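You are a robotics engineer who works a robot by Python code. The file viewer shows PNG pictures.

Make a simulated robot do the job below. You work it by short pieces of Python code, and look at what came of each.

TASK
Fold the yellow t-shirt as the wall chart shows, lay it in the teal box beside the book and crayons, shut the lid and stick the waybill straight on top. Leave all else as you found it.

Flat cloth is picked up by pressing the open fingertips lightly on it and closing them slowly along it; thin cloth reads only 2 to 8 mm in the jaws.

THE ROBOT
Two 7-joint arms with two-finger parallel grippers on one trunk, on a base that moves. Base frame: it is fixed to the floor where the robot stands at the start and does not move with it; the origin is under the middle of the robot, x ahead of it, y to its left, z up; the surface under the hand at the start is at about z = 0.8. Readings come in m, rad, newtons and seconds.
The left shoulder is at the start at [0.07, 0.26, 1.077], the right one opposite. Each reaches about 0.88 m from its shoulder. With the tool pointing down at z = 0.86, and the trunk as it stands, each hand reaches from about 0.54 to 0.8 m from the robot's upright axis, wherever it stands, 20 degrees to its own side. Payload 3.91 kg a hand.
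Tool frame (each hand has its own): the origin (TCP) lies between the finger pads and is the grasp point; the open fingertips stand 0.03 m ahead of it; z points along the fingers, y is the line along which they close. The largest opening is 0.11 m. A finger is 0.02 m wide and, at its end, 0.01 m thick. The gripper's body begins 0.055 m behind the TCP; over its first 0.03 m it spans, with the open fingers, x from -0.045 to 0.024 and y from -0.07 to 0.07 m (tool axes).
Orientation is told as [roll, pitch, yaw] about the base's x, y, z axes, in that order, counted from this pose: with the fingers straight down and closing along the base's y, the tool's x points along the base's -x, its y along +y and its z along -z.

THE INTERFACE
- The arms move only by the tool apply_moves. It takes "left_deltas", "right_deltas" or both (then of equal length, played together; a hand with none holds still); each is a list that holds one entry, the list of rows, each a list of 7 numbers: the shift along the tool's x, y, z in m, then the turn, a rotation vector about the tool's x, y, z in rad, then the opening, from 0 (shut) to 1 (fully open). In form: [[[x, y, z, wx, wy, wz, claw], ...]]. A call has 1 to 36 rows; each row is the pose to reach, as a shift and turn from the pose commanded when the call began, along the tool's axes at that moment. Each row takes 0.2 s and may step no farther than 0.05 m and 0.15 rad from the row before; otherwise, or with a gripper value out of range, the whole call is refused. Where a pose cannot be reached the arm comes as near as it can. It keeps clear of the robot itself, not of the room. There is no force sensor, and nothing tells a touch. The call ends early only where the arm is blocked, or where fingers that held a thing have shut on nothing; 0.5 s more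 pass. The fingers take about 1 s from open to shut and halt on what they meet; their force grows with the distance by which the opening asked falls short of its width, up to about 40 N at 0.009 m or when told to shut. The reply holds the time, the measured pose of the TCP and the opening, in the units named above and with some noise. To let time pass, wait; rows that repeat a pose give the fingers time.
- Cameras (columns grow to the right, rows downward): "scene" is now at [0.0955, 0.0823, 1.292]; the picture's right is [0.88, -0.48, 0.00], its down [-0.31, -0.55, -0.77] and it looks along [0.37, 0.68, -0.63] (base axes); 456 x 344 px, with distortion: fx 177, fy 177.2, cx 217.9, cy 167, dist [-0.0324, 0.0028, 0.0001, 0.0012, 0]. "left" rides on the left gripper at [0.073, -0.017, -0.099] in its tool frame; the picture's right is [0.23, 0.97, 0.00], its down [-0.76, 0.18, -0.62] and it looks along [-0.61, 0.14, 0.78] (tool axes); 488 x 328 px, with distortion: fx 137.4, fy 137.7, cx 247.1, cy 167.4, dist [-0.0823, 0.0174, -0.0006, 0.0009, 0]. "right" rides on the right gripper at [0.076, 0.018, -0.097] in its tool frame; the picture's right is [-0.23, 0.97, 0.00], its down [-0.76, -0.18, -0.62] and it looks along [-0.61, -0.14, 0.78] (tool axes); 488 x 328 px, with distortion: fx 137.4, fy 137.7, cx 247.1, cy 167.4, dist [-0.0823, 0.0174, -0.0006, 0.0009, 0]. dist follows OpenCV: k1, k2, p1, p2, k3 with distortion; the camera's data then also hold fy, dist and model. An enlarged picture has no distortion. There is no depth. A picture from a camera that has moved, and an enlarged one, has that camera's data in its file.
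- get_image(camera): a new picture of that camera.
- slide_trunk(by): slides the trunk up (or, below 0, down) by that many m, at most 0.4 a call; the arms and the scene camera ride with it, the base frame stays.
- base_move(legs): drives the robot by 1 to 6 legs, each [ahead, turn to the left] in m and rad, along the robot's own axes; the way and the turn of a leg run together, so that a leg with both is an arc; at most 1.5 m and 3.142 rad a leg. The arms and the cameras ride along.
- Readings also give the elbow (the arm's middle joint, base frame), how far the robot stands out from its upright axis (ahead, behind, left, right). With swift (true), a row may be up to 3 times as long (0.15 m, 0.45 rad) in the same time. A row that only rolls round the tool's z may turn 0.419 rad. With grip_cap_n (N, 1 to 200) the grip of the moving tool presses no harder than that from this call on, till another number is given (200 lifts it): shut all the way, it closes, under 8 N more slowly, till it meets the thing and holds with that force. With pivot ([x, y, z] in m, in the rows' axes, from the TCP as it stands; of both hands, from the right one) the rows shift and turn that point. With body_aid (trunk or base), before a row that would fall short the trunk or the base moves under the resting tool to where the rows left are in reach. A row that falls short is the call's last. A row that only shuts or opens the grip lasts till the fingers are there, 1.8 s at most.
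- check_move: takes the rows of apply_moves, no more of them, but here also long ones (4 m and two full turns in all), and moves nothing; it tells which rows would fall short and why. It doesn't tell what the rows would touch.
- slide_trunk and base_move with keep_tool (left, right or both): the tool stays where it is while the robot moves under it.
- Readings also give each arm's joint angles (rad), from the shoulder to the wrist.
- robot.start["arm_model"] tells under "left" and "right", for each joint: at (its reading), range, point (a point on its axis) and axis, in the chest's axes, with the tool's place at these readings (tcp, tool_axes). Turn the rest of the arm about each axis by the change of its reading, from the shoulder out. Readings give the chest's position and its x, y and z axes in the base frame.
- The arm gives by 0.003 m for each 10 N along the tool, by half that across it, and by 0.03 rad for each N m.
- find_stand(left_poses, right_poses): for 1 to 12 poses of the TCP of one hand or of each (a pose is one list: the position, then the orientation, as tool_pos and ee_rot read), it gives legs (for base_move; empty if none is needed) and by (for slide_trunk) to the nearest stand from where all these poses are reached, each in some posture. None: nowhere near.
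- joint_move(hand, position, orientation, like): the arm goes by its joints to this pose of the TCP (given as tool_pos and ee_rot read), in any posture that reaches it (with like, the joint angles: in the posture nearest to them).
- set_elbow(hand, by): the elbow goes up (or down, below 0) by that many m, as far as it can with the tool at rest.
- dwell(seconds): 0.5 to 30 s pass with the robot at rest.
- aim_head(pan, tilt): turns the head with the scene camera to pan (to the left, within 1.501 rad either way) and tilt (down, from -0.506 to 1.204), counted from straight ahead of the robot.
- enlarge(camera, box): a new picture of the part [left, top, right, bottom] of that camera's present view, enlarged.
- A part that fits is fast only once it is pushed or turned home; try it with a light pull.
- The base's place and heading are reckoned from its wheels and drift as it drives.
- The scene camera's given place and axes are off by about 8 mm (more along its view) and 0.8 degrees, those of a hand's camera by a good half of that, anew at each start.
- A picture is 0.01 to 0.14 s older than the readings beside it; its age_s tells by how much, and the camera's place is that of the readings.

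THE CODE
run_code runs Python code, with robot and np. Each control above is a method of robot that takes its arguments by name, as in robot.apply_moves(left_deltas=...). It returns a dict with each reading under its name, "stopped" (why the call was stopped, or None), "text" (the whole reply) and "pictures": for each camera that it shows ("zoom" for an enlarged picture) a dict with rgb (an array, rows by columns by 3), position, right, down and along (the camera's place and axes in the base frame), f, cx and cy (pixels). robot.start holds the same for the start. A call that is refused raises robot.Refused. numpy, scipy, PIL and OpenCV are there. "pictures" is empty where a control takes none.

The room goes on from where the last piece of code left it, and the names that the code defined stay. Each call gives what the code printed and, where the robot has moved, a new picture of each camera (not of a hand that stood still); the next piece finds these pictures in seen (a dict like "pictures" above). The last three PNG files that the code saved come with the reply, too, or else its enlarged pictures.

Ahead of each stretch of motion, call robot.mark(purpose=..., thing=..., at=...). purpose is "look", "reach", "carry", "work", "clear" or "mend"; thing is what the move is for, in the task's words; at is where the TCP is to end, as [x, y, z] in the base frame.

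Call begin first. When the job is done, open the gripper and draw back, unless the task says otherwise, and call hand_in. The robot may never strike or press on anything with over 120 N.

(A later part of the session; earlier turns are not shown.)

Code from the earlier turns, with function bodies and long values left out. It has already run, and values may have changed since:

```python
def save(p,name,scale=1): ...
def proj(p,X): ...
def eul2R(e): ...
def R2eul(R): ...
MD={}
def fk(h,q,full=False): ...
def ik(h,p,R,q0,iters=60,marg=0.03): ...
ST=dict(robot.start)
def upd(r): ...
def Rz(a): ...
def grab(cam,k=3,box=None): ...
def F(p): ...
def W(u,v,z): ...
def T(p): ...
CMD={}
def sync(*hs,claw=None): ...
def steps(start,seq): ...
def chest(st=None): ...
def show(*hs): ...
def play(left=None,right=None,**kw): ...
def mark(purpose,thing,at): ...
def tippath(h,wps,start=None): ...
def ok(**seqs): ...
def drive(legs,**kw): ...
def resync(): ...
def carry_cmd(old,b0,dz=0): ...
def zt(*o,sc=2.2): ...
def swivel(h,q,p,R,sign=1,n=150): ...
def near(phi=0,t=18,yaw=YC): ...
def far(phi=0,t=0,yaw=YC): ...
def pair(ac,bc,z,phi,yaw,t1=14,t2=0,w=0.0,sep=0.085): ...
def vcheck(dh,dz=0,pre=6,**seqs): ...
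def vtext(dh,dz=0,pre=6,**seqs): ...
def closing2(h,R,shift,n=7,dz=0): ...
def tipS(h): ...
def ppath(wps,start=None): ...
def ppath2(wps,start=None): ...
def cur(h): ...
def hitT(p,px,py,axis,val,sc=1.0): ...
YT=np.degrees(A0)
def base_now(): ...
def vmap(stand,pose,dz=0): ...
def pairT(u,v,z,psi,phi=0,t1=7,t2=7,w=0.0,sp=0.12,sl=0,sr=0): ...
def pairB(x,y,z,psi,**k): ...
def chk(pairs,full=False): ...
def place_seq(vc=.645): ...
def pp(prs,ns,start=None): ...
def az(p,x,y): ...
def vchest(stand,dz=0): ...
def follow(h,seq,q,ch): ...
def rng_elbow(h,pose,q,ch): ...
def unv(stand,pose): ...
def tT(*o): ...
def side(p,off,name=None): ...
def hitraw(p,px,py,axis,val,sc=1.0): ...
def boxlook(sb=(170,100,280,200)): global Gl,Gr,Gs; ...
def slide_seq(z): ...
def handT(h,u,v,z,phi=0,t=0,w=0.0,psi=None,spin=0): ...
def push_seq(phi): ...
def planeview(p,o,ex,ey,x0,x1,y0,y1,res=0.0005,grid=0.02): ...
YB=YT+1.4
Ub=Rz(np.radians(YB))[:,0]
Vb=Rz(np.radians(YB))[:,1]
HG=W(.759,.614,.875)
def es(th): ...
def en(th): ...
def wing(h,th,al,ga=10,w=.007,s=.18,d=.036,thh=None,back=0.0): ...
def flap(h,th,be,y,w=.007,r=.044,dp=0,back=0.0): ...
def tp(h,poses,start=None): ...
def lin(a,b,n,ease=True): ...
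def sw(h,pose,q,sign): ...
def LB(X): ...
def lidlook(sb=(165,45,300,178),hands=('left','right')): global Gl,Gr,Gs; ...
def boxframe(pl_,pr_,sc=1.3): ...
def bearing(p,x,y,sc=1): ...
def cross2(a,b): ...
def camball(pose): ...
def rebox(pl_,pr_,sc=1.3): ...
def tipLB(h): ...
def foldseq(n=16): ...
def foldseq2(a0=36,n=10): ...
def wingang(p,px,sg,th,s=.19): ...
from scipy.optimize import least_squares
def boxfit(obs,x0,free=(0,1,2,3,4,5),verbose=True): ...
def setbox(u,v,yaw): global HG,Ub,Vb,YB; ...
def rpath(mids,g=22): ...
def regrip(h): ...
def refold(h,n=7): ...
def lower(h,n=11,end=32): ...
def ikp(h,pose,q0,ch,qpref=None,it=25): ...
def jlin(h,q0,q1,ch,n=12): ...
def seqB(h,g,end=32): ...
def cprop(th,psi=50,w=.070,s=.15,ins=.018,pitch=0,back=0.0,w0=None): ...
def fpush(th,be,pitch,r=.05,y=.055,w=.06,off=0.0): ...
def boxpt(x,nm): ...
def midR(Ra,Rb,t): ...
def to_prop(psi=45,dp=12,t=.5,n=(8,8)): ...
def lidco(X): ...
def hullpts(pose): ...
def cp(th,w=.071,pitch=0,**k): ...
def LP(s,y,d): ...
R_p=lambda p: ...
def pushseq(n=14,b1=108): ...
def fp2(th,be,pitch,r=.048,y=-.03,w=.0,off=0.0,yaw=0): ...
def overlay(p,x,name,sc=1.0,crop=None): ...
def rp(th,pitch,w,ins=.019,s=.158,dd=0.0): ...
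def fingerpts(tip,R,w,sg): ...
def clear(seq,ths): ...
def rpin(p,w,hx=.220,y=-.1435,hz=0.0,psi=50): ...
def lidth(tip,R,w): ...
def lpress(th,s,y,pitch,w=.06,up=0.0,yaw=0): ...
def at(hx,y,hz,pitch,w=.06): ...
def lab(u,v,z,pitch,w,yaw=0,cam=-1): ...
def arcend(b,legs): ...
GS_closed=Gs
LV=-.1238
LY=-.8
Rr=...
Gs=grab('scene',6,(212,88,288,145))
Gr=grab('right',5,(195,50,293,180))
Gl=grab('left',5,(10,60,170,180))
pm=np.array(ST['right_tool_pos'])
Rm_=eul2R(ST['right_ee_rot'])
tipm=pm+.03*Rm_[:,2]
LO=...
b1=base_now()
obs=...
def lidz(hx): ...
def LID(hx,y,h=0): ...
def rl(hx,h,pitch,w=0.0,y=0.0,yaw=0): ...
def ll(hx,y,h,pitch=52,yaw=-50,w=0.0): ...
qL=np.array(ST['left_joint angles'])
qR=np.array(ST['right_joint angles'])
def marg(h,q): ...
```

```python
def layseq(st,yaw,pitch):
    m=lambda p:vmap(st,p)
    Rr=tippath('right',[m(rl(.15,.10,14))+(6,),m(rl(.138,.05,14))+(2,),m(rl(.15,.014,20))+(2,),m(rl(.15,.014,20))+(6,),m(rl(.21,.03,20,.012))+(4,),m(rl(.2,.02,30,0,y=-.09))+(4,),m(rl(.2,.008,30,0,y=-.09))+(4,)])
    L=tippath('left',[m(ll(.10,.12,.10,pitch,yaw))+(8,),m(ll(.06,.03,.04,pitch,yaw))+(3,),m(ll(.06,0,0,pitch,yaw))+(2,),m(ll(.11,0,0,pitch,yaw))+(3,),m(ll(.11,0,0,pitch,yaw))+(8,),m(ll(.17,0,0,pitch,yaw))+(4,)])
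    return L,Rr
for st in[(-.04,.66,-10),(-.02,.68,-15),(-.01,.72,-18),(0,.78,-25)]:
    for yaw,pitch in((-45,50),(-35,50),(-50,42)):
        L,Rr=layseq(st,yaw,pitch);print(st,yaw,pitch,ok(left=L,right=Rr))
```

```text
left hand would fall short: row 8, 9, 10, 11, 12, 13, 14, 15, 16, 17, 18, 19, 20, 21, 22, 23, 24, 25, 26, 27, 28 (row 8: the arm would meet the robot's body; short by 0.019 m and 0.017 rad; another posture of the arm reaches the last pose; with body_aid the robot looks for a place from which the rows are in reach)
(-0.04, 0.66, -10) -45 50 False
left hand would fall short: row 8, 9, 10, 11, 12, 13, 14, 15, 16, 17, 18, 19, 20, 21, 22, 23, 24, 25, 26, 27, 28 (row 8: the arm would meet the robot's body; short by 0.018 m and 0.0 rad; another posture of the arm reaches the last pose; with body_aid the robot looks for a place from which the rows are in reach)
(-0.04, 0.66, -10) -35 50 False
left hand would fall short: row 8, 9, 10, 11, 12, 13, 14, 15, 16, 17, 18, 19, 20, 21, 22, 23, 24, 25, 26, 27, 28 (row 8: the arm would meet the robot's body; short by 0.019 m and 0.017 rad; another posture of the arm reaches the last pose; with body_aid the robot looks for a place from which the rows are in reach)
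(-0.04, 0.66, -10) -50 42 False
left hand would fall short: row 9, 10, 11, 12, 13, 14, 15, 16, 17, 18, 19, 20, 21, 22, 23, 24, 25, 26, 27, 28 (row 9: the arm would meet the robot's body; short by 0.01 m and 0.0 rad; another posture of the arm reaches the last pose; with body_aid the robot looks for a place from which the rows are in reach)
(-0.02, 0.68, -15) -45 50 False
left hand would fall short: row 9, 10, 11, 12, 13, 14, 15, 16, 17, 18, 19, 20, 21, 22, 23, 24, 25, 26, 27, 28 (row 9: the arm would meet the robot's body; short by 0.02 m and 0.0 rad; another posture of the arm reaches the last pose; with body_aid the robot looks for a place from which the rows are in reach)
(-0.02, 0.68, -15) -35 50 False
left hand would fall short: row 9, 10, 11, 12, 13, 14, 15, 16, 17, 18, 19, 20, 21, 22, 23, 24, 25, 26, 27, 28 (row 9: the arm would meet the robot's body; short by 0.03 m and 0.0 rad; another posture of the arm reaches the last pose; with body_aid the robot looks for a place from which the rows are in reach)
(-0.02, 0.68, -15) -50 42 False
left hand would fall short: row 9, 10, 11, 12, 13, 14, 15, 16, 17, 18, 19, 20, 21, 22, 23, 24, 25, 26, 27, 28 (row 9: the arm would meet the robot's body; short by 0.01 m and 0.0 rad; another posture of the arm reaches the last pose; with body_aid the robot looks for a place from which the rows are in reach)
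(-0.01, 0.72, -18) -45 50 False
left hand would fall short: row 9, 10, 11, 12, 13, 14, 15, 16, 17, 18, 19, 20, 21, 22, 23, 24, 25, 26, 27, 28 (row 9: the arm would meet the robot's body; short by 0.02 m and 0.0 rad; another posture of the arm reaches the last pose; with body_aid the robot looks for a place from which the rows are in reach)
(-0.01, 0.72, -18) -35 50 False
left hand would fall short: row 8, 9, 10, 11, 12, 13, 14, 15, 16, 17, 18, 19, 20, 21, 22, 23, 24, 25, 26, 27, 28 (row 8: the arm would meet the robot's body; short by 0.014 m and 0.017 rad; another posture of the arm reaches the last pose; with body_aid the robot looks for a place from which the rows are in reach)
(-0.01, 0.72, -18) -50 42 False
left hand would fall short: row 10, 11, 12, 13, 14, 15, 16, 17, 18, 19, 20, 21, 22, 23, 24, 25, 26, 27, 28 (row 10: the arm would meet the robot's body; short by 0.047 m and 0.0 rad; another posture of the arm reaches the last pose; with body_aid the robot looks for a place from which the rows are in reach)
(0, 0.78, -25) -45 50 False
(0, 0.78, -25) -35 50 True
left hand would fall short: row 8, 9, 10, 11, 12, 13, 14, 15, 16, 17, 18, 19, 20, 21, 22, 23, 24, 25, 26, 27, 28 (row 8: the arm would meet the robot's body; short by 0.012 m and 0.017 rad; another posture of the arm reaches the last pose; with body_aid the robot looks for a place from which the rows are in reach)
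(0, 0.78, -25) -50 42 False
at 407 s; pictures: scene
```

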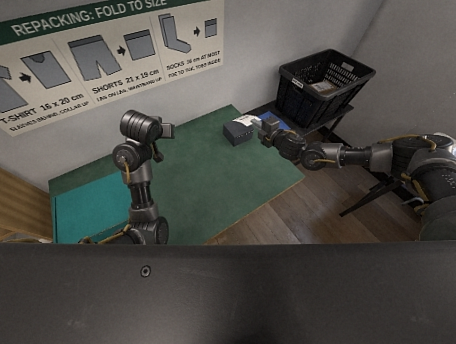

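```python
def selfm(h,pose,q0,ch,n=40,step=.08):
    c,Rc=ch;p,R=Rc.T@(pose[0]-c),Rc.T@pose[1];q,k=ik(h,p,R,q0);out=[]
    if not k: return out
    for sg in(1,-1):
        qq=q.copy();prev=None;o=[]
        for i in range(n):
            pp_,RR,P_,A_=fk(h,qq,True);nv=np.linalg.svd(np.vstack([np.cross(A_,pp_-P_).T,A_.T]))[2][-1]
            if prev is None: nv=nv*np.sign(nv[2])*sg
            elif nv@prev<0: nv=-nv
            prev=nv;q2=qq+step*nv
            if (marg(h,q2)<.04).any(): break
            qq,k=ik(h,p,R,q2)
            if not k: break
            o.append((qq.copy(),T(c+Rc@fk(h,qq,True)[2][3])))
        out=out+o if sg<0 else o[::-1]
    return out
print('park');
for q,e in selfm('left',CMD['left'],qL,chest())[::4]: print(q.round(2),e.round(2))
st=(-.02,.68,-15)
for hx in(.06,.17):
    print(hx)
    for q,e in selfm('left',tp('left',[ll(hx,0,0,50,-45)])[0],np.array([1.1,.1,-1.2,1.2,-.5,-1,1.]),vchest(st))[::4]: print(q.round(2),e.round(2))
```

```text
park
[ 0.36 -0.15  0.09  2.1  -0.55 -1.78  0.39] [0.4  0.42 0.98]
[ 0.35 -0.02 -0.09  2.1  -0.24 -1.77  0.3 ] [0.42 0.46 0.97]
[ 0.37  0.08 -0.24  2.1   0.02 -1.77  0.22] [0.44 0.48 0.97]
[ 0.4   0.18 -0.39  2.1   0.27 -1.77  0.14] [0.46 0.5  0.98]
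[ 0.46  0.27 -0.54  2.1   0.52 -1.78  0.06] [0.49 0.52 0.99]
[ 0.53  0.35 -0.7   2.09  0.76 -1.79 -0.01] [0.52 0.54 1.01]
[ 0.62  0.41 -0.87  2.08  1.   -1.81 -0.08] [0.54 0.54 1.04]
[ 0.72  0.47 -1.05  2.07  1.23 -1.84 -0.13] [0.57 0.55 1.06]
0.06
[ 0.6  -0.15  0.09  1.15 -0.48 -1.11 -0.11] [0.33 0.8  1.02]
[ 0.62 -0.06 -0.04  1.13 -0.61 -1.04  0.13] [0.34 0.83 1.03]
[ 0.66  0.03 -0.19  1.11 -0.7  -0.95  0.35] [0.36 0.85 1.03]
[ 0.71  0.11 -0.38  1.09 -0.76 -0.85  0.57] [0.38 0.88 1.05]
[ 0.78  0.19 -0.58  1.09 -0.77 -0.74  0.77] [0.4  0.9  1.07]
[ 0.85  0.26 -0.79  1.09 -0.76 -0.63  0.95] [0.41 0.91 1.09]
[ 0.97  0.31 -1.07  1.1  -0.71 -0.5   1.17] [0.44 0.92 1.12]
[ 1.06  0.34 -1.3   1.12 -0.65 -0.41  1.33] [0.45 0.93 1.14]
[ 1.16  0.35 -1.53  1.13 -0.57 -0.33  1.5 ] [0.46 0.93 1.17]
[ 1.26  0.34 -1.76  1.15 -0.48 -0.26  1.66] [0.47 0.92 1.2 ]
[ 1.36  0.31 -1.99  1.16 -0.38 -0.21  1.82] [0.48 0.91 1.22]
[ 1.45  0.26 -2.21  1.18 -0.27 -0.17  1.99] [0.48 0.89 1.25]
[ 1.52  0.19 -2.43  1.18 -0.14 -0.14  2.15] [0.49 0.87 1.27]
0.17
[ 0.33 -0.14 -0.01  1.59 -0.71 -1.24  0.19] [0.24 0.83 0.97]
[ 0.37 -0.04 -0.12  1.58 -0.82 -1.18  0.44] [0.26 0.86 0.97]
[ 0.42  0.07 -0.27  1.57 -0.88 -1.1   0.67] [0.29 0.89 0.98]
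[ 0.49  0.19 -0.45  1.57 -0.89 -1.01  0.88] [0.32 0.92 1.  ]
[ 0.58  0.29 -0.66  1.57 -0.87 -0.92  1.06] [0.35 0.95 1.02]
[ 0.72  0.39 -0.93  1.58 -0.8  -0.82  1.27] [0.39 0.97 1.06]
[ 0.85  0.44 -1.15  1.59 -0.73 -0.75  1.42] [0.41 0.98 1.09]
[ 0.99  0.47 -1.38  1.6  -0.65 -0.69  1.56] [0.43 0.98 1.13]
[ 1.13  0.47 -1.61  1.61 -0.56 -0.64  1.7 ] [0.45 0.97 1.16]
[ 1.26  0.44 -1.85  1.62 -0.47 -0.59  1.83] [0.47 0.96 1.2 ]
[ 1.39  0.39 -2.07  1.62 -0.36 -0.56  1.97] [0.48 0.94 1.24]
[ 1.51  0.31 -2.29  1.63 -0.24 -0.53  2.11] [0.49 0.91 1.27]
[ 1.6   0.21 -2.51  1.63 -0.12 -0.51  2.26] [0.49 0.88 1.3 ]
at 407 s; pictures: none, as the robot has not moved
```

```python
for st in[(-.04,.66,-10),(-.025,.68,-14),(-.01,.72,-18)]:
    L,Rr=layseq(st,-45,50);print(st,ok(right=Rr))
tg=np.array([-.025,.68,-14])
def legsf(x): return [(-x[0],-x[1]),(-x[2],tg[2]-b1[2]+x[1])]
r=least_squares(lambda x:np.r_[(arcend(b1,legsf(x))-tg)[:2],.05*(x[0]-x[2])],[.18,70,.18],x_scale=[.1,20,.1]);LG=legsf(r.x);print(LG,arcend(b1,LG))
LG2=[(-.13,-45),(-.235,0),(0,62)];print(arcend(b1,LG2))
# swept points of hands and elbows
c,Rc=chest();bb=np.r_[ST['robot x, y, heading'][:2],0];Rb_=Rz(ST['robot x, y, heading'][2])
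pts={'label':W(.695,-.115,.94),'Relbow':np.array(ST['right_elbow']),'Lhand':CMD['left'][0]+.03*CMD['left'][1][:,2]}
for n,X in pts.items():
    q=Rb_.T@(X-bb);o=[]
    for k,f in((0,.5),(0,1),(1,.33),(1,.66),(1,1)):
        s=arcend(b1,LG[:k]+[(LG[k][0]*f,LG[k][1]*f)]);o.append((np.r_[s[:2],0]+Rz(np.radians(s[2]))@q).round(2).tolist())
    print(n,o)
p=robot.get_image(camera='scene')['pictures']['scene'];p['cam']='scene'
for z_ in(.6,.8,.95): print(z_,hitT(p,402,170,2,z_,1),hitT(p,435,135,2,z_,1))
```

```text
(-0.04, 0.66, -10) True
(-0.025, 0.68, -14) True
(-0.01, 0.72, -18) True
[(np.float64(-0.19376712541276125), np.float64(-85.33137329175561)), (np.float64(-0.19376712541276125), np.float64(102.53644478463372))] [ -0.025   0.68  -14.   ]
[ -0.0364   0.6875 -14.2051]
label [[0.16, -0.32, 0.94], [-0.38, -0.11, 0.94], [0.06, -0.18, 0.94], [0.46, 0.01, 0.94], [0.69, 0.41, 0.94]]
Relbow [[-0.32, -0.03, 1.18], [-0.53, 0.42, 1.18], [-0.37, 0.18, 1.18], [-0.09, 0.07, 1.18], [0.2, 0.14, 1.18]]
Lhand [[0.4, -0.07, 1.02], [-0.03, -0.09, 1.02], [0.34, 0.04, 1.02], [0.57, 0.35, 1.02], [0.59, 0.74, 1.02]]
0.6 [ 0.083 -0.959  0.6  ] [ 0.114 -1.477  0.6  ]
0.8 [ 0.107 -0.68   0.8  ] [ 0.132 -1.084  0.8  ]
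0.95 [ 0.125 -0.472  0.95 ] [ 0.145 -0.79   0.95 ]
at 407 s; pictures: scene
```

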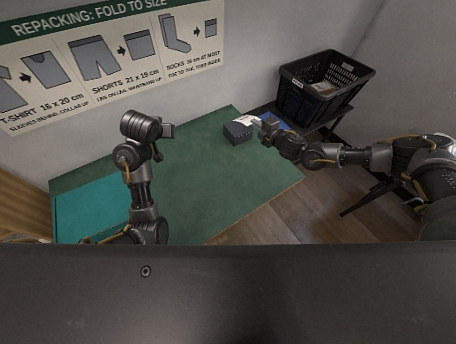

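```python
LG2=[(-.13,-43),(-.225,0),(0,60)];st=arcend(b1,LG2);print(st)
mark('carry','waybill',unv(st,CMD['right'])[0])
r=drive(LG2);print(r['stopped']);sync();show();print(base_now())
p=robot.get_image(camera='scene')['pictures']['scene'];p['cam']='scene'
print(proj(F(p),np.array([LID(.11,0)])))
```

```text
[ -0.0435   0.6747 -14.2051]
None
left uvz [0.5574 0.7336 1.043 ] err [0. 0. 0.] rot [  0.6 -39.9   3.2] open 0.0244 q [0.356, -0.124, 0.045, 2.101, -0.489, -1.778, 0.377]
right uvz [0.5628 0.3614 0.9928] err [0. 0. 0.] rot [-75.9   0.  124.8] open 0.0 q [1.154, 0.674, -1.904, 1.642, 0.473, -0.443, -0.288]
t 413.4 chest [-0.2541, 0.6232, 1.314] base [-0.2538, 0.624, 0.08]
[ -0.0415   0.6724 -14.0163]
[[198.9552 138.4627]]
at 413 s; pictures: scene, right, left
```

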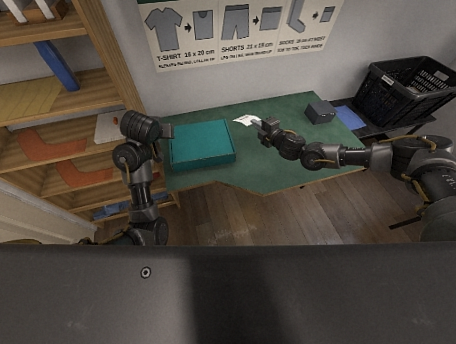

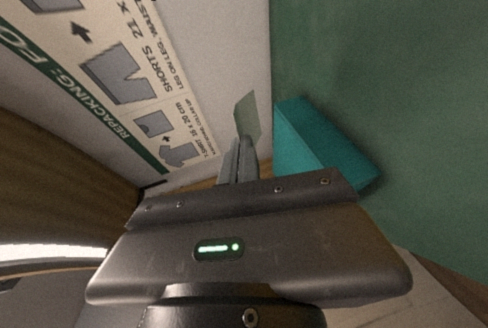

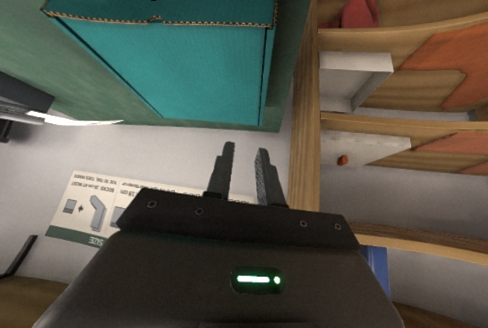

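```python
Gs=grab('scene',5,(155,105,270,182));save(Gs,'z1.png',1.6)
Gl=grab('left',3,(20,0,345,140));save(Gl,'z2.png',1)
Gr=grab('right',3,(225,80,390,200));save(Gr,'z3.png',1.4)
```

```text
at 413 s; pictures: z1.png, z2.png, z3.png
```

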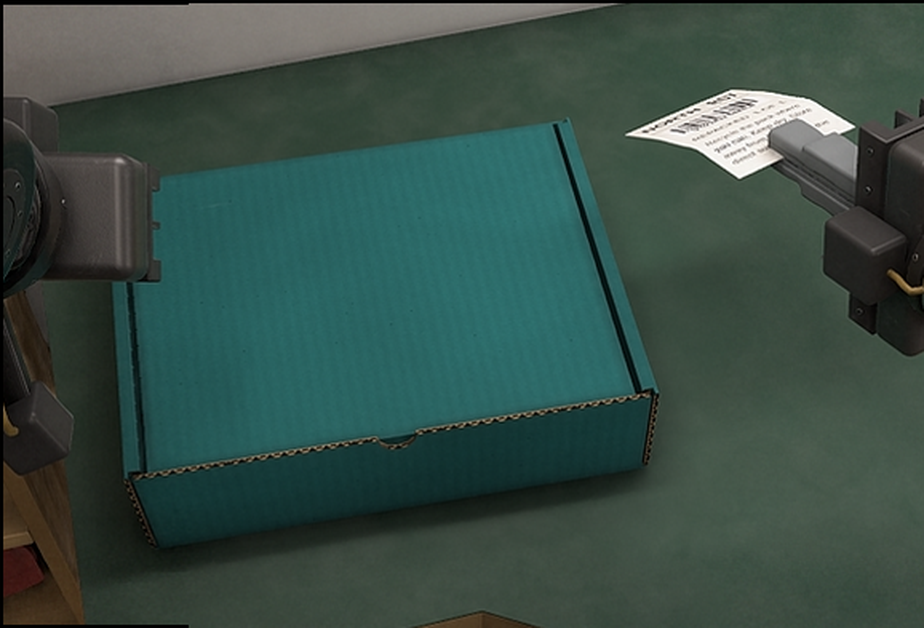

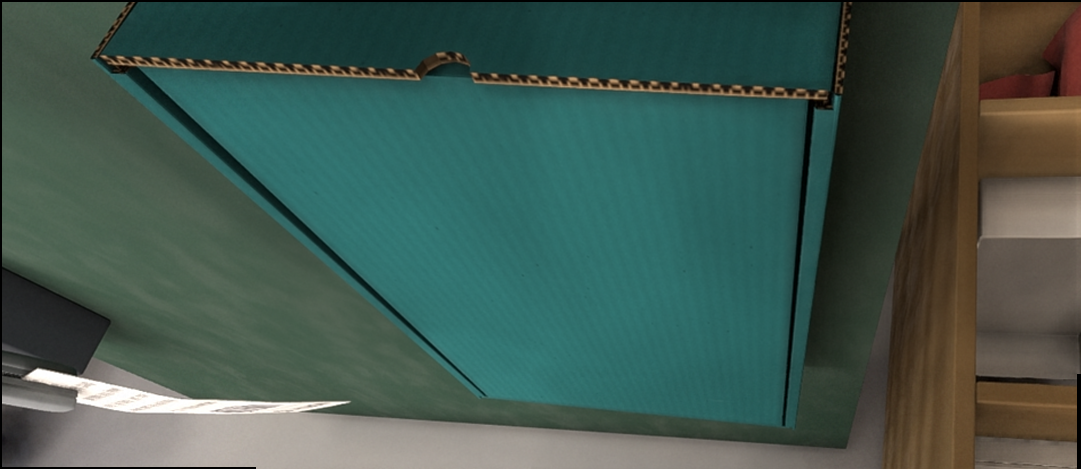

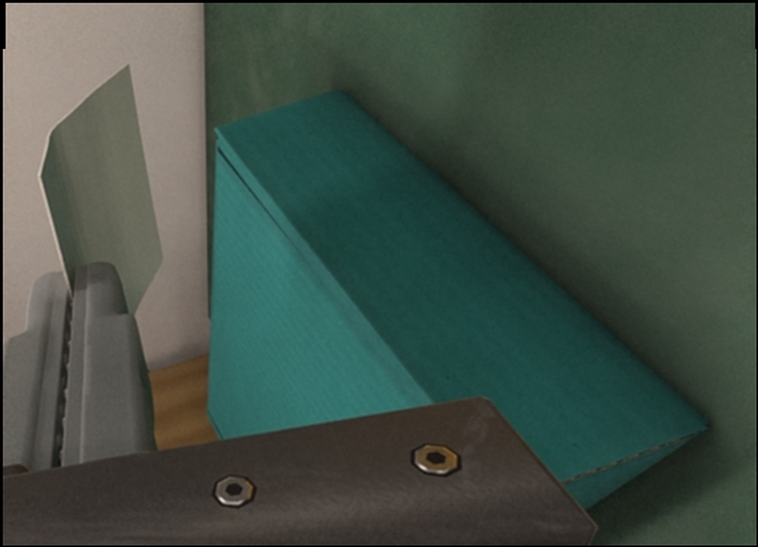

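```python
fl=tT((Gs,124,481,1.6),(Gl,841,94,1));fr=tT((Gs,659,393,1.6),(Gl,92,57,1));br=tT((Gs,569,119,1.6),(Gl,480,400,1),(Gr,215,129,1.4));print(fl,fr,br)
d=fl[0]-fr[0];print('front yaw',np.degrees(np.arctan2(d[1],d[0]))-90,np.linalg.norm(d));d=br[0]-fr[0];print('side yaw',np.degrees(np.arctan2(d[1],d[0])),np.linalg.norm(d))
obs=[(Gs,'frontL',124,481,1.6),(Gs,'frontR',659,393,1.6),(Gs,'hingeR',553,124,1.6),(Gs,'notchL',399,448,1.6),(Gl,'frontL',841,94,1),(Gl,'frontR',92,57,1),(Gl,'notchL',448,53,1),(Gl,'hingeL',782,426,1),(Gl,'hingeR',490,397,1),(Gr,'hingeR',217,152,1.4)]
xb=boxfit(obs,[.76,.59,-3,0,88,88,90],free=(0,1,2))
setbox(*xb[:3])
print('shelf corner',hitT(Gl,975,200,2,.80,1))
qL=np.array(ST['left_joint angles']);qR=np.array(ST['right_joint angles'])
PL=tp('left',[ll(.10,.10,.085,50,-42)])[0]
sm=selfm('left',PL,np.array([.9,.3,-1.1,1.3,-.7,-.8,1.2]),chest())
for q,e in sm[::5]: print(q.round(2),e.round(2))
```

```text
(array([0.5463, 0.7466, 0.8621]), array([0.0008, 0.0008])) (array([0.5244, 0.4466, 0.8719]), array([0.0012, 0.0012])) (array([0.754 , 0.4359, 0.8747]), array([0.0041, 0.0018, 0.0027]))
front yaw -4.175185892634943 0.30095788741948604
side yaw -2.6682125266359127 0.22986624371577488
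fit [ 0.7593  0.5853 -2.9461  0.     88.     88.     90.    ] res mm [ 0.8 -1.2 -2.1 -0.7 -0.7 -1.7 -1.  -1.4 -2.1 -1.6  1.5 -0.9  1.  -0.2
  0.5 -0.2 -1.2 -0.5  3.8 -0.5]
shelf corner [0.629 0.828 0.8  ]
[ 0.69  0.14  0.04  1.4  -1.42 -1.09  0.91] [0.36 0.9  1.04]
[ 0.72  0.29 -0.22  1.43 -1.32 -0.92  1.07] [0.37 0.94 1.06]
[ 0.8   0.42 -0.49  1.46 -1.21 -0.76  1.22] [0.39 0.98 1.09]
[ 0.91  0.53 -0.78  1.49 -1.08 -0.62  1.36] [0.4  1.01 1.12]
[ 1.08  0.62 -1.13  1.52 -0.91 -0.49  1.52] [0.42 1.03 1.17]
[ 1.24  0.65 -1.43  1.54 -0.77 -0.4   1.64] [0.43 1.03 1.21]
[ 1.4   0.65 -1.73  1.56 -0.62 -0.33  1.77] [0.44 1.03 1.26]
[ 1.56  0.61 -2.02  1.57 -0.46 -0.28  1.9 ] [0.45 1.01 1.3 ]
[ 1.7   0.53 -2.3   1.58 -0.29 -0.24  2.04] [0.46 0.99 1.34]
at 413 s; pictures: none, as the robot has not moved
```

```python
mark('reach','waybill',PL[0])
r=upd(robot.set_elbow(hand='left',by=.05));print(r['stopped']);show('left');print(T(np.array(ST['left_elbow'])))
Rr=tippath('right',[rl(.148,.10,14,y=-.05,yaw=4)+(6,),rl(.139,.062,14)+(4,)])
L=tippath('left',[ll(.11,.12,.10,50,-42)+(10,)])
R2=tippath('right',[rl(.139,.046,14)+(2,),rl(.15,.014,19)+(4,)],start=Rr[-1])
L2=[L[-1]]*3+tippath('left',[ll(.065,.03,.04,50,-42)+(3,),ll(.062,0,0,50,-42)+(3,),ll(.11,0,0,50,-42)+(4,)],start=L[-1])
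print(ok(left=L+L2,right=Rr+R2),steps(CMD['left'],L),steps(CMD['right'],Rr))
```

```text
None
left uvz [0.558  0.7342 1.0426] err [ 0.6  0.5 -0.4] rot [  0.6 -39.9   3.3] open 0.0244 q [0.559, 0.374, -0.764, 2.091, 0.838, -1.799, -0.019]
t 415.2 chest [-0.2539, 0.6242, 1.314] base [-0.2538, 0.624, 0.08]
[0.3216 0.9712 1.021 ]
left hand would fall short: row 14, 15, 16, 17, 18, 19, 20, 21, 22, 23 (row 14: the arm would meet the robot's body; short by 0.036 m and 0.0 rad; another posture of the arm reaches the last pose; with body_aid the robot looks for a place from which the rows are in reach)
False (np.float64(0.010137675841405671), 0.05229587552597163) (np.float64(0.039212611852299496), 0.0578451040891822)
at 415 s; pictures: scene
```

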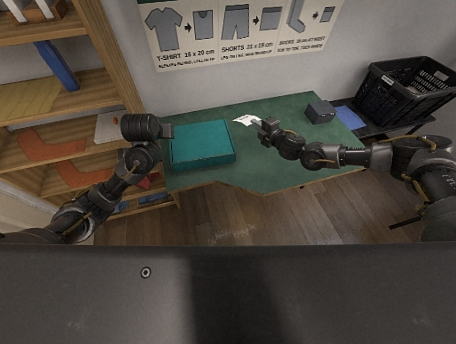

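```python
qL=np.array(ST['left_joint angles'])
for f in follow('left',L+L2,qL,chest())[::3]: print(f[0],f[1].round(2),f[2].round(2),f[3].round(2))
for yaw,pitch in((-42,50),(-35,50),(-28,50),(-42,60),(-35,60),(-50,55),(-35,40)):
    La=tippath('left',[ll(.11,.10,.10,pitch,yaw)+(10,),ll(.065,.02,.04,pitch,yaw)+(6,),ll(.062,0,0,pitch,yaw)+(3,),ll(.11,0,0,pitch,yaw)+(4,),ll(.17,0,0,pitch,yaw)+(4,)])
    print(yaw,pitch,ok(left=La))
```

```text
True [ 0.52  0.31 -0.67  2.05  0.88 -1.77 -0.2 ] [0.31 0.95 1.01] [0.4  0.77 1.13]
True [ 0.47  0.07 -0.35  1.93  0.95 -1.71 -0.76] [0.28 0.87 0.99] [0.43 0.75 1.13]
True [ 0.51 -0.15 -0.04  1.79  0.9  -1.68 -1.18] [0.28 0.8  1.  ] [0.47 0.75 1.14]
False [ 0.69 -0.17  0.05  1.52  1.44 -1.73 -1.9 ] [0.33 0.78 1.05] [0.53 0.74 1.16]
False [ 0.69 -0.17  0.05  1.52  1.44 -1.73 -1.9 ] [0.33 0.78 1.05] [0.53 0.74 1.16]
False [ 0.72 -0.17 -0.19  1.39  1.44 -1.72 -1.68] [0.33 0.77 1.06] [0.52 0.67 1.15]
False [ 0.68 -0.17 -0.29  1.39  1.44 -1.7  -1.59] [0.32 0.77 1.04] [0.5  0.65 1.13]
False [ 0.63 -0.17 -0.34  1.46  1.44 -1.69 -1.55] [0.31 0.78 1.03] [0.48 0.65 1.12]
left hand would fall short: row 10, 11, 12, 13, 14, 15, 16, 17, 18, 19, 20, 21, 22, 23, 24, 25, 26, 27 (row 10: the arm would meet the robot's body; short by 0.01 m and 0.0 rad; another posture of the arm reaches the last pose; with body_aid the robot looks for a place from which the rows are in reach)
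-42 50 False
left hand would fall short: row 10, 11, 12, 13, 14, 15, 16, 17, 18, 19, 20, 21, 22, 23, 24, 25, 26, 27 (row 10: the arm would meet the robot's body; short by 0.012 m and 0.0 rad; another posture of the arm reaches the last pose; with body_aid the robot looks for a place from which the rows are in reach)
-35 50 False
-28 50 True
left hand would fall short: row 2, 3, 4, 5, 6, 7, 8, 9, 25 (row 2: the arm would meet the robot's body; short by 0.01 m and 0.087 rad; another posture of the arm reaches the last pose; with body_aid the robot looks for a place from which the rows are in reach)
-42 60 False
left hand would fall short: row 2, 3, 4, 5, 6, 7, 8 (row 2: the arm would meet the robot's body; short by 0.01 m and 0.07 rad; another posture of the arm reaches the last pose; with body_aid the robot looks for a place from which the rows are in reach)
-35 60 False
left hand would fall short: row 2, 3, 4, 5, 6, 13, 14, 15, 16, 17, 18, 19, 20, 21, 22, 23, 24, 25, 26, 27 (row 2: the arm would meet the robot's body; short by 0.01 m and 0.105 rad; another posture of the arm reaches the last pose; with body_aid the robot looks for a place from which the rows are in reach)
-50 55 False
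left hand would fall short: row 6, 7, 8, 9, 10, 11, 12, 13, 14, 15, 16, 17, 18, 19, 20, 21, 22, 23, 24, 25, 26, 27 (row 6: the arm would meet the robot's body; short by 0.011 m and 0.052 rad; another posture of the arm reaches the last pose; with body_aid the robot looks for a place from which the rows are in reach)
-35 40 False
at 415 s; pictures: scene
```

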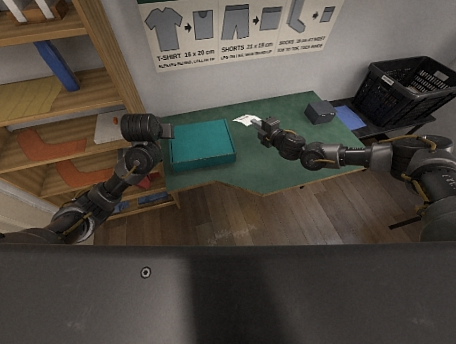

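```python
PLt=ll(.10,.10,.085,50,-44);PL=tp('left',[PLt])[0]
q1,k=ikp('left',PL,np.array([1.,.6,-1.,1.5,-.95,-.55,1.45]),chest(),np.array([1.,.6,-1.,1.5,-.95,-.55,1.45]));print(k,q1.round(2))
for a in jlin('left',qL,q1,chest(),9): print([x.round(3).tolist() for x in a])
La=tippath('left',[ll(.065,.02,.04,50,-44)+(3,),ll(.062,0,0,50,-44)+(3,),ll(.11,0,0,50,-44)+(4,),ll(.17,0,0,50,-44)+(4,)],start=PL)
for f in follow('left',La,q1,chest())[::3]: print(f[0],f[1].round(2),f[2].round(2),f[3].round(2))
```

```text
True [ 1.01  0.6  -1.    1.5  -0.98 -0.5   1.43]
[[0.577, 0.729, 1.02], [0.424, 0.77, 1.076], [0.322, 0.971, 1.021], [0.394, 0.776, 1.127]]
[[0.622, 0.725, 1.045], [0.462, 0.76, 1.075], [0.338, 0.977, 1.035], [0.416, 0.777, 1.129]]
[[0.658, 0.71, 1.066], [0.496, 0.751, 1.073], [0.352, 0.983, 1.051], [0.439, 0.781, 1.132]]
[[0.684, 0.687, 1.077], [0.527, 0.743, 1.068], [0.366, 0.989, 1.067], [0.461, 0.787, 1.137]]
[[0.7, 0.665, 1.075], [0.55, 0.738, 1.059], [0.378, 0.995, 1.084], [0.483, 0.795, 1.143]]
[[0.706, 0.648, 1.058], [0.566, 0.74, 1.047], [0.389, 1.002, 1.101], [0.505, 0.805, 1.15]]
[[0.703, 0.644, 1.03], [0.573, 0.75, 1.034], [0.399, 1.009, 1.119], [0.527, 0.817, 1.159]]
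[[0.691, 0.656, 0.996], [0.572, 0.771, 1.024], [0.407, 1.016, 1.137], [0.548, 0.832, 1.17]]
[[0.669, 0.685, 0.965], [0.562, 0.8, 1.021], [0.414, 1.023, 1.155], [0.567, 0.849, 1.182]]
True [ 1.03  0.5  -1.03  1.36 -0.92 -0.51  1.36] [0.42 0.99 1.15] [0.58 0.81 1.17]
True [ 1.03  0.33 -1.1   1.09 -0.76 -0.47  1.21] [0.43 0.92 1.14] [0.59 0.76 1.12]
True [ 1.01  0.29 -1.12  1.03 -0.69 -0.45  1.17] [0.42 0.91 1.13] [0.59 0.75 1.09]
True [ 0.94  0.36 -1.12  1.26 -0.71 -0.57  1.26] [0.41 0.94 1.11] [0.55 0.75 1.09]
True [ 0.88  0.41 -1.12  1.45 -0.73 -0.68  1.34] [0.4  0.96 1.1 ] [0.52 0.76 1.09]
at 415 s; pictures: none, as the robot has not moved
```

```python
Rr=tippath('right',[rl(.146,.095,14,y=-.05,yaw=4)+(6,),rl(.139,.058,14)+(4,)])
R2=tippath('right',[rl(.139,.046,14)+(2,),rl(.15,.014,19)+(4,),rl(.21,.03,19)+(4,)],start=Rr[-1])
print(ok(right=Rr+R2))
mark('carry','waybill',R2[5][0])
play(right=Rr)
Gs=grab('scene',6,(160,108,256,175));save(Gs,'z1.png',1.6)
Gl=grab('left',4,(60,0,300,135));save(Gl,'z2.png',1)
Gr=grab('right',5,(195,50,293,180));save(Gr,'z3.png',1.2)
```

```text
True
right uvz [0.5918 0.5937 0.9381] err [ 0.4 -0.3 -0.2] rot [-76.   -0.1 105.6] open 0.0 q [0.92, -0.031, -1.878, 1.185, 0.836, -0.977, -0.534]
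t 417.7 chest [-0.254, 0.6242, 1.3146] base [-0.2538, 0.624, 0.08]
at 418 s; pictures: scene, right, z1.png, z2.png, z3.png
```

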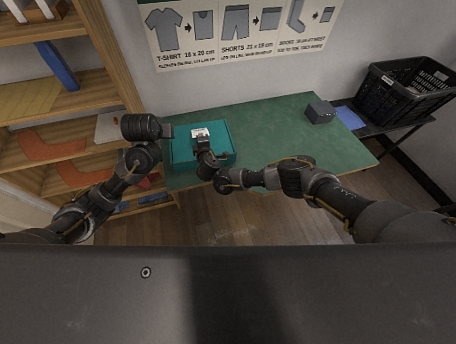

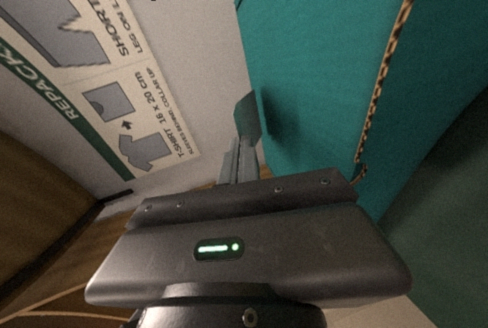

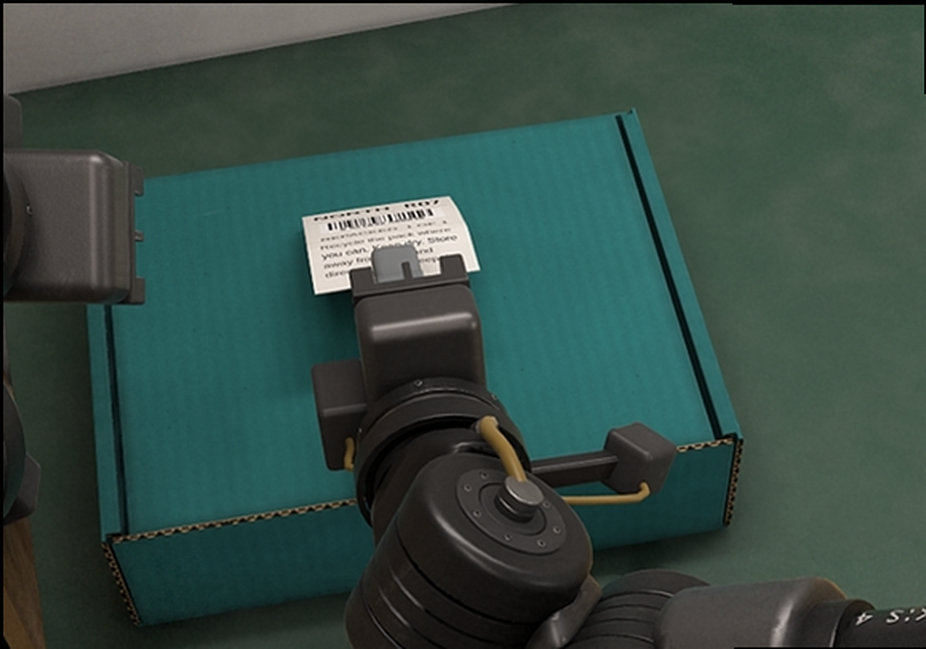

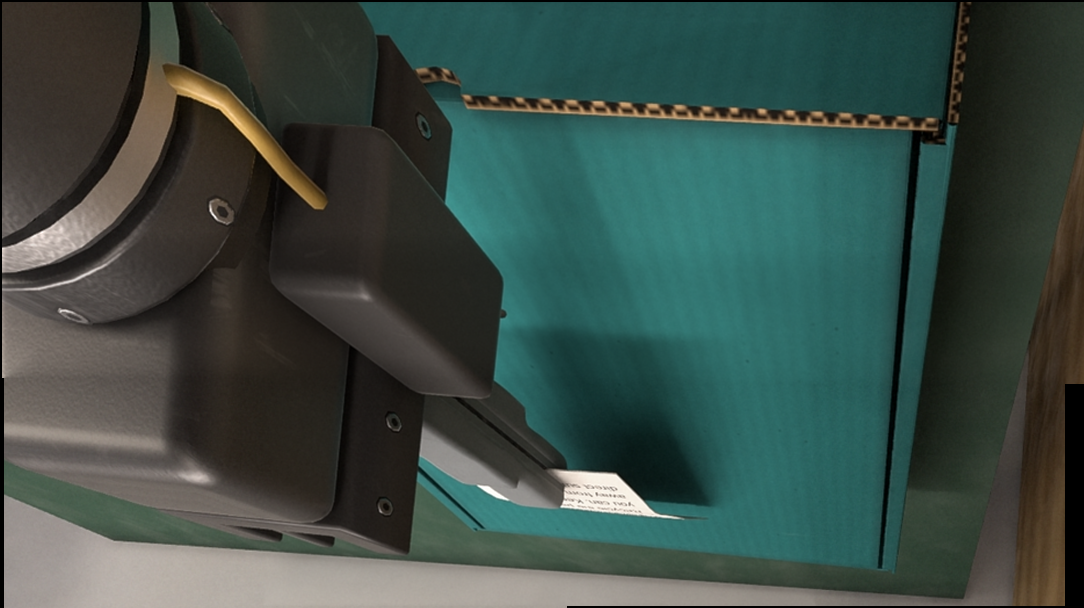

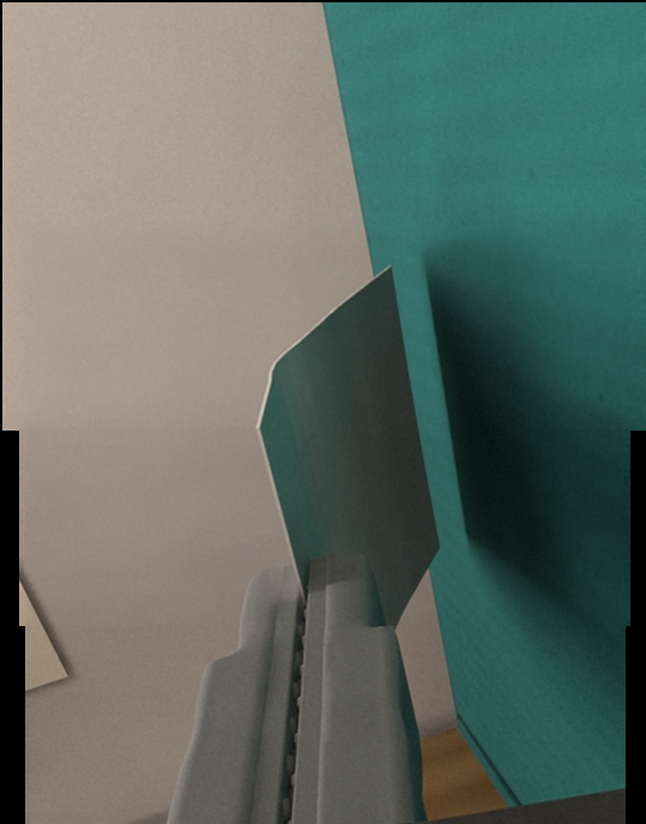

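```python
Rr=tp('right',[rl(.139,.051,14.5),rl(.1395,.044,15.5),rl(.1435,.036,16.5),rl(.147,.027,17.5),rl(.149,.020,18.5),rl(.150,.0165,19)])
print(ok(right=Rr));play(right=Rr)
Gs=grab('scene',6,(160,108,256,175));save(Gs,'z1.png',1.6)
Gl=grab('left',6,(150,60,260,130));save(Gl,'z2.png',1.3)
Gr=grab('right',5,(195,50,293,180));save(Gr,'z3.png',1.2)
```

```text
True
right uvz [0.5809 0.5944 0.8988] err [-0.2 -0.1 -0.2] rot [-71.   -0.1 105.6] open 0.0 q [0.871, -0.028, -1.847, 1.154, 0.728, -0.963, -0.469]
t 419.3 chest [-0.254, 0.624, 1.3144] base [-0.2538, 0.624, 0.08]
at 419 s; pictures: scene, right, z1.png, z2.png, z3.png
```

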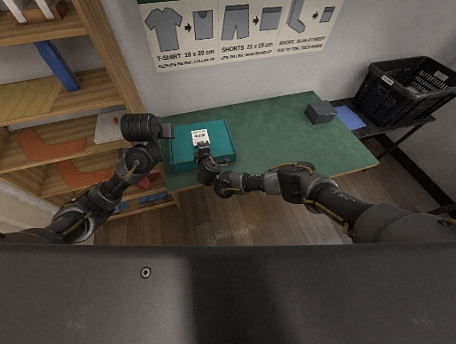

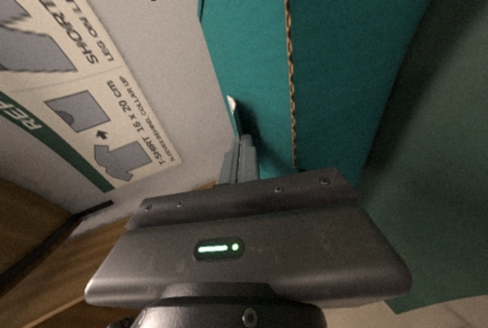

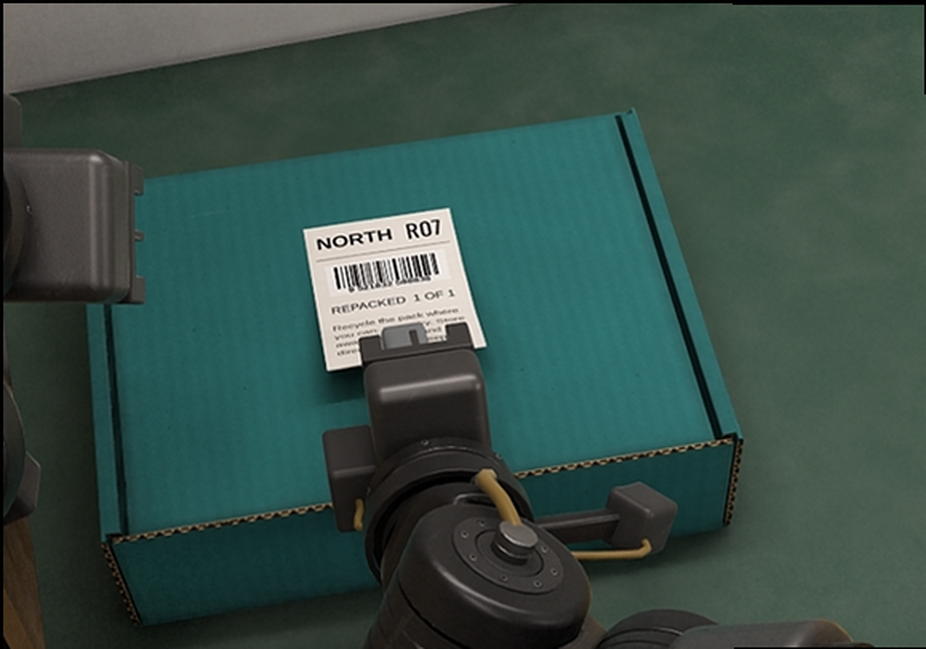

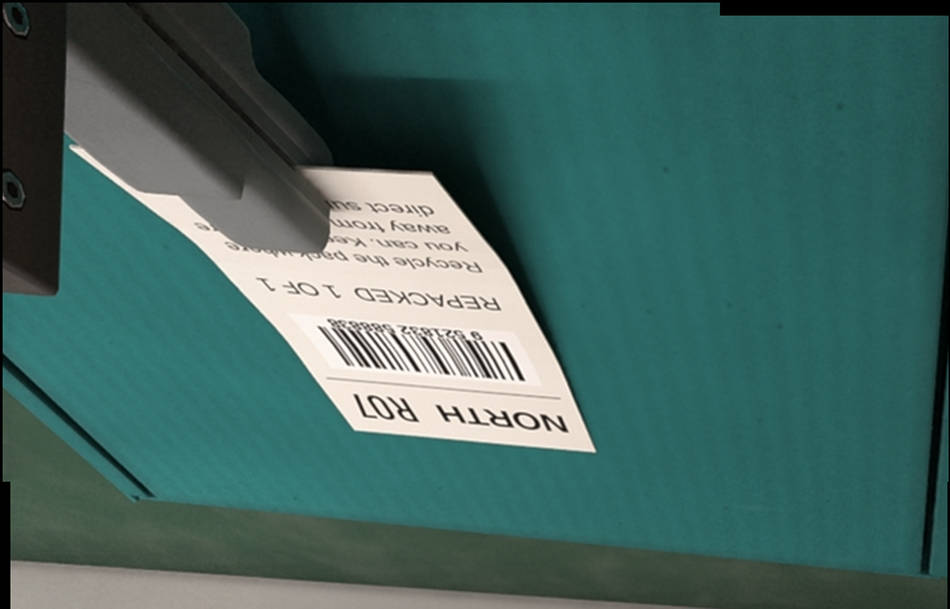

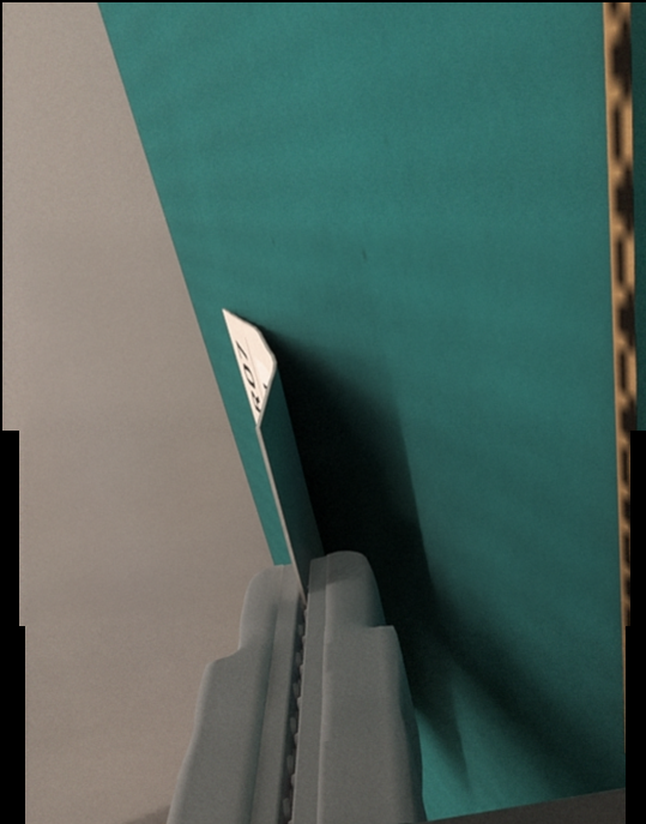

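```python
PLt=ll(.074,.008,.04,50,-46,w=.0244);PL=tp('left',[PLt])[0];qp=np.array([1.03,.42,-1.05,1.25,-.85,-.5,1.3])
q1,k=ikp('left',PL,qp,chest(),qp);print(k,q1.round(2))
from scipy.spatial import ConvexHull
def dense(pose):
    p,R,c=pose;g=lambda xs,ys,zs:[[x,y,z] for x in xs for y in ys for z in zs];ls=np.linspace
    P=g(ls(-.01,.01,3),ls(-c*.055-.015,c*.055+.015,5),ls(-.055,.03,9))+g(ls(-.045,.024,6),ls(-.07,.07,11),ls(-.115,-.055,5))+g(ls(-.075,-.045,3),ls(-.025,.025,4),ls(-.125,-.085,4))+g(ls(.06,.11,4),ls(-.045,.045,6),ls(-.14,-.09,4))
    P+=[[.05*np.cos(a),.05*np.sin(a),z] for a in ls(0,6.28,12) for z in ls(-.27,-.115,8)]
    return p+np.array(P)@R.T
from scipy.spatial import cKDTree
tr=cKDTree(dense(CMD['right']));c,Rc=chest()
for t in np.linspace(0,1,9):
    p,R,P_,A_=fk('left',qL+(q1-qL)*t,True);ps=(c+Rc@p,Rc@R,.22);D_=dense(ps)
    print(T(ps[0]+.03*ps[1][:,2]).round(3),'gap',tr.query(D_)[0].min().round(3),'low',D_[:,2].min().round(3),T(c+Rc@P_[4]).round(2))
print('pressed',tr.query(dense(tp('left',[ll(.072,0,0,50,-46)])[0]))[0].min())
```

```text
True [ 1.04  0.35 -1.08  1.16 -0.81 -0.48  1.24]
[0.577 0.729 1.021] gap 0.072 low 1.014 [0.39 0.78 1.13]
[0.623 0.714 1.034] gap 0.072 low 1.024 [0.42 0.77 1.12]
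[0.662 0.689 1.045] gap 0.052 low 1.016 [0.44 0.76 1.12]
[0.691 0.658 1.047] gap 0.037 low 1.003 [0.47 0.75 1.12]
[0.71  0.625 1.038] gap 0.023 low 0.988 [0.49 0.75 1.12]
[0.72  0.598 1.017] gap 0.016 low 0.971 [0.52 0.75 1.12]
[0.719 0.581 0.986] gap 0.017 low 0.955 [0.54 0.75 1.12]
[0.709 0.579 0.952] gap 0.02 low 0.941 [0.57 0.75 1.13]
[0.691 0.592 0.921] gap 0.026 low 0.914 [0.59 0.76 1.13]
pressed 0.015288820497932055
at 419 s; pictures: none, as the robot has not moved
```

```python
PLt=ll(.070,.028,.05,50,-46,w=.0244);PL=tp('left',[PLt])[0]
q1,k=ikp('left',PL,qp,chest(),qp)
print([round(float(tr.query(dense((c+Rc@fk('left',qL+(q1-qL)*t)[0],Rc@fk('left',qL+(q1-qL)*t)[1],.22)))[0].min()),3) for t in np.linspace(0,1,9)],T(c+Rc@fk('left',q1,True)[2][4]))
mark('reach','waybill',PL[0])
r=upd(robot.joint_move(hand='left',position=[float(x) for x in PL[0]],orientation=[float(x) for x in R2eul(PL[1])],like=[float(x) for x in q1]));print(r['stopped']);sync('left');show()
L=tippath('left',[ll(.071,.006,.016,50,-46)+(3,),ll(.072,0,.003,50,-46)+(2,),ll(.072,0,-.0005,50,-46)+(2,)])
if ok(left=L):
    mark('work','waybill',L[-1][0]);play(left=L)
Gs=grab('scene',6,(160,108,256,175));save(Gs,'z1.png',1.6)
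Gr=grab('right',5,(195,50,293,180));save(Gr,'z3.png',1.2)
```

```text
[0.072, 0.074, 0.057, 0.045, 0.033, 0.03, 0.031, 0.037, 0.035] [0.5927 0.7796 1.1453]
None
left uvz [0.6823 0.6261 0.9533] err [0. 0. 0.] rot [  0.1 -39.8 -30.3] open 0.0244 q [1.051, 0.394, -1.072, 1.196, -0.848, -0.466, 1.262]
right uvz [0.5809 0.5946 0.8988] err [-0.3  0.1 -0.2] rot [-71.   -0.1 105.6] open 0.0 q [0.871, -0.028, -1.845, 1.157, 0.728, -0.967, -0.471]
t 422.1 chest [-0.2542, 0.6241, 1.3134] base [-0.2538, 0.624, 0.08]
left uvz [0.6796 0.5972 0.9044] err [ 0.1 -0.9  1.4] rot [  0.3 -40.2 -30.5] open 0.0 q [1.002, 0.302, -1.117, 1.052, -0.703, -0.442, 1.154]
t 423.7 chest [-0.2544, 0.6241, 1.3134] base [-0.2538, 0.624, 0.08]
at 424 s; pictures: scene, left, z1.png, z3.png
```

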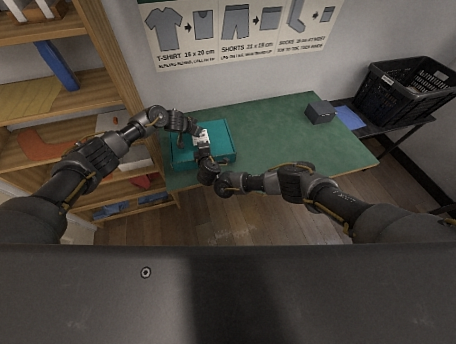

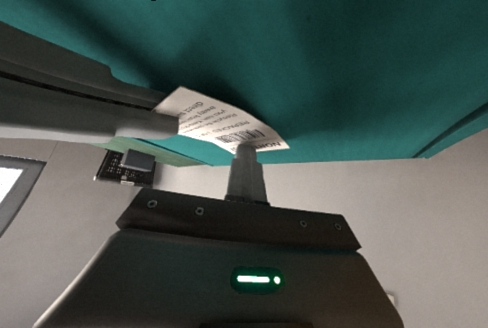

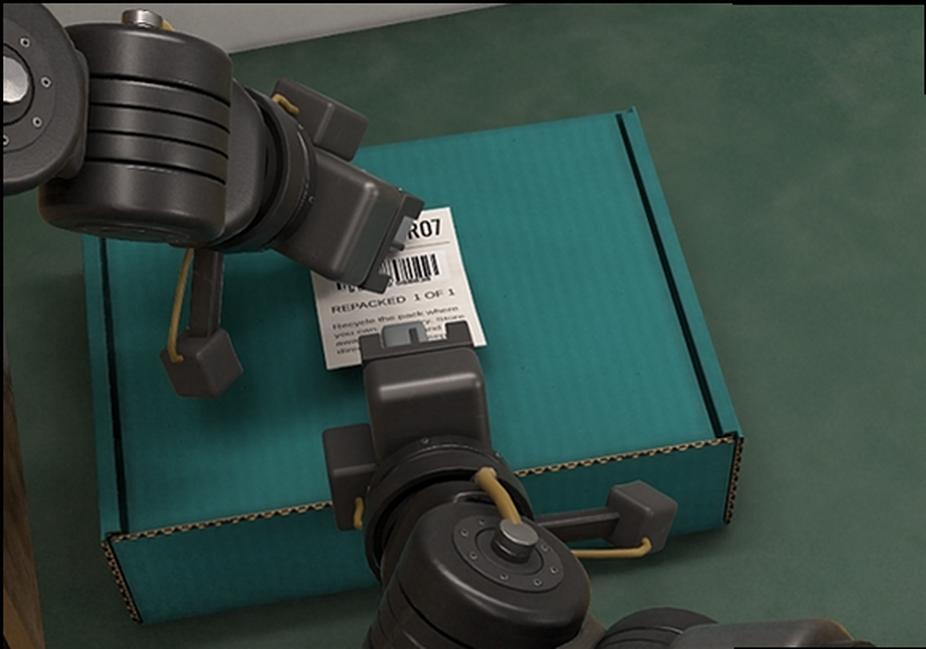

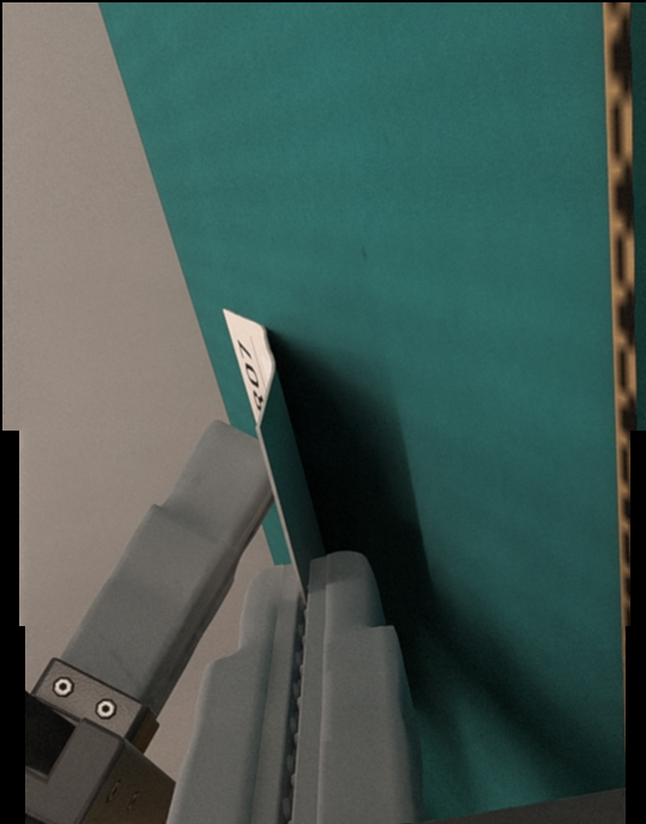

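```python
Rr=tp('right',[rl(.150,.0185,19,.012)]*2)
Rr+=tippath('right',[rl(.166,.019,19,.012)+(3,),rl(.188,.025,21,.012,y=-.02)+(3,),rl(.192,.026,24,.012,y=-.085,yaw=4)+(3,),rl(.19,.017,24,.012,y=-.103,yaw=5)+(2,),rl(.19,.0115,24,.012,y=-.103,yaw=5)+(2,)],start=Rr[-1])
print(ok(right=Rr),steps(CMD['right'],Rr))
mark('clear','waybill',Rr[-1][0])
play(right=Rr[:1]);play(right=Rr[2:])
Gs=grab('scene',6,(160,108,256,175));save(Gs,'z1.png',1.6)
Gl=grab('left',5,(130,60,320,175));save(Gl,'z2.png',1)
Gr=grab('right',4,(195,60,320,200));save(Gr,'z3.png',1.2)
```

```text
True (np.float64(0.02722490563523808), 0.037940176100806265)
right uvz [0.5809 0.5945 0.9008] err [-0.3 -0.  -0.2] rot [-71.   -0.1 105.6] open 0.0121 q [0.874, -0.026, -1.843, 1.162, 0.73, -0.97, -0.475]
t 424.5 chest [-0.2544, 0.6238, 1.3134] base [-0.2538, 0.624, 0.08]
right uvz [0.5367 0.4913 0.8976] err [-0.1  0.   2. ] rot [-66.3  -0.1 110.5] open 0.0117 q [0.897, 0.319, -1.824, 1.536, 0.635, -0.92, -0.48]
t 427.4 chest [-0.2548, 0.6238, 1.3144] base [-0.2538, 0.624, 0.08]
at 427 s; pictures: scene, right, z1.png, z2.png, z3.png
```

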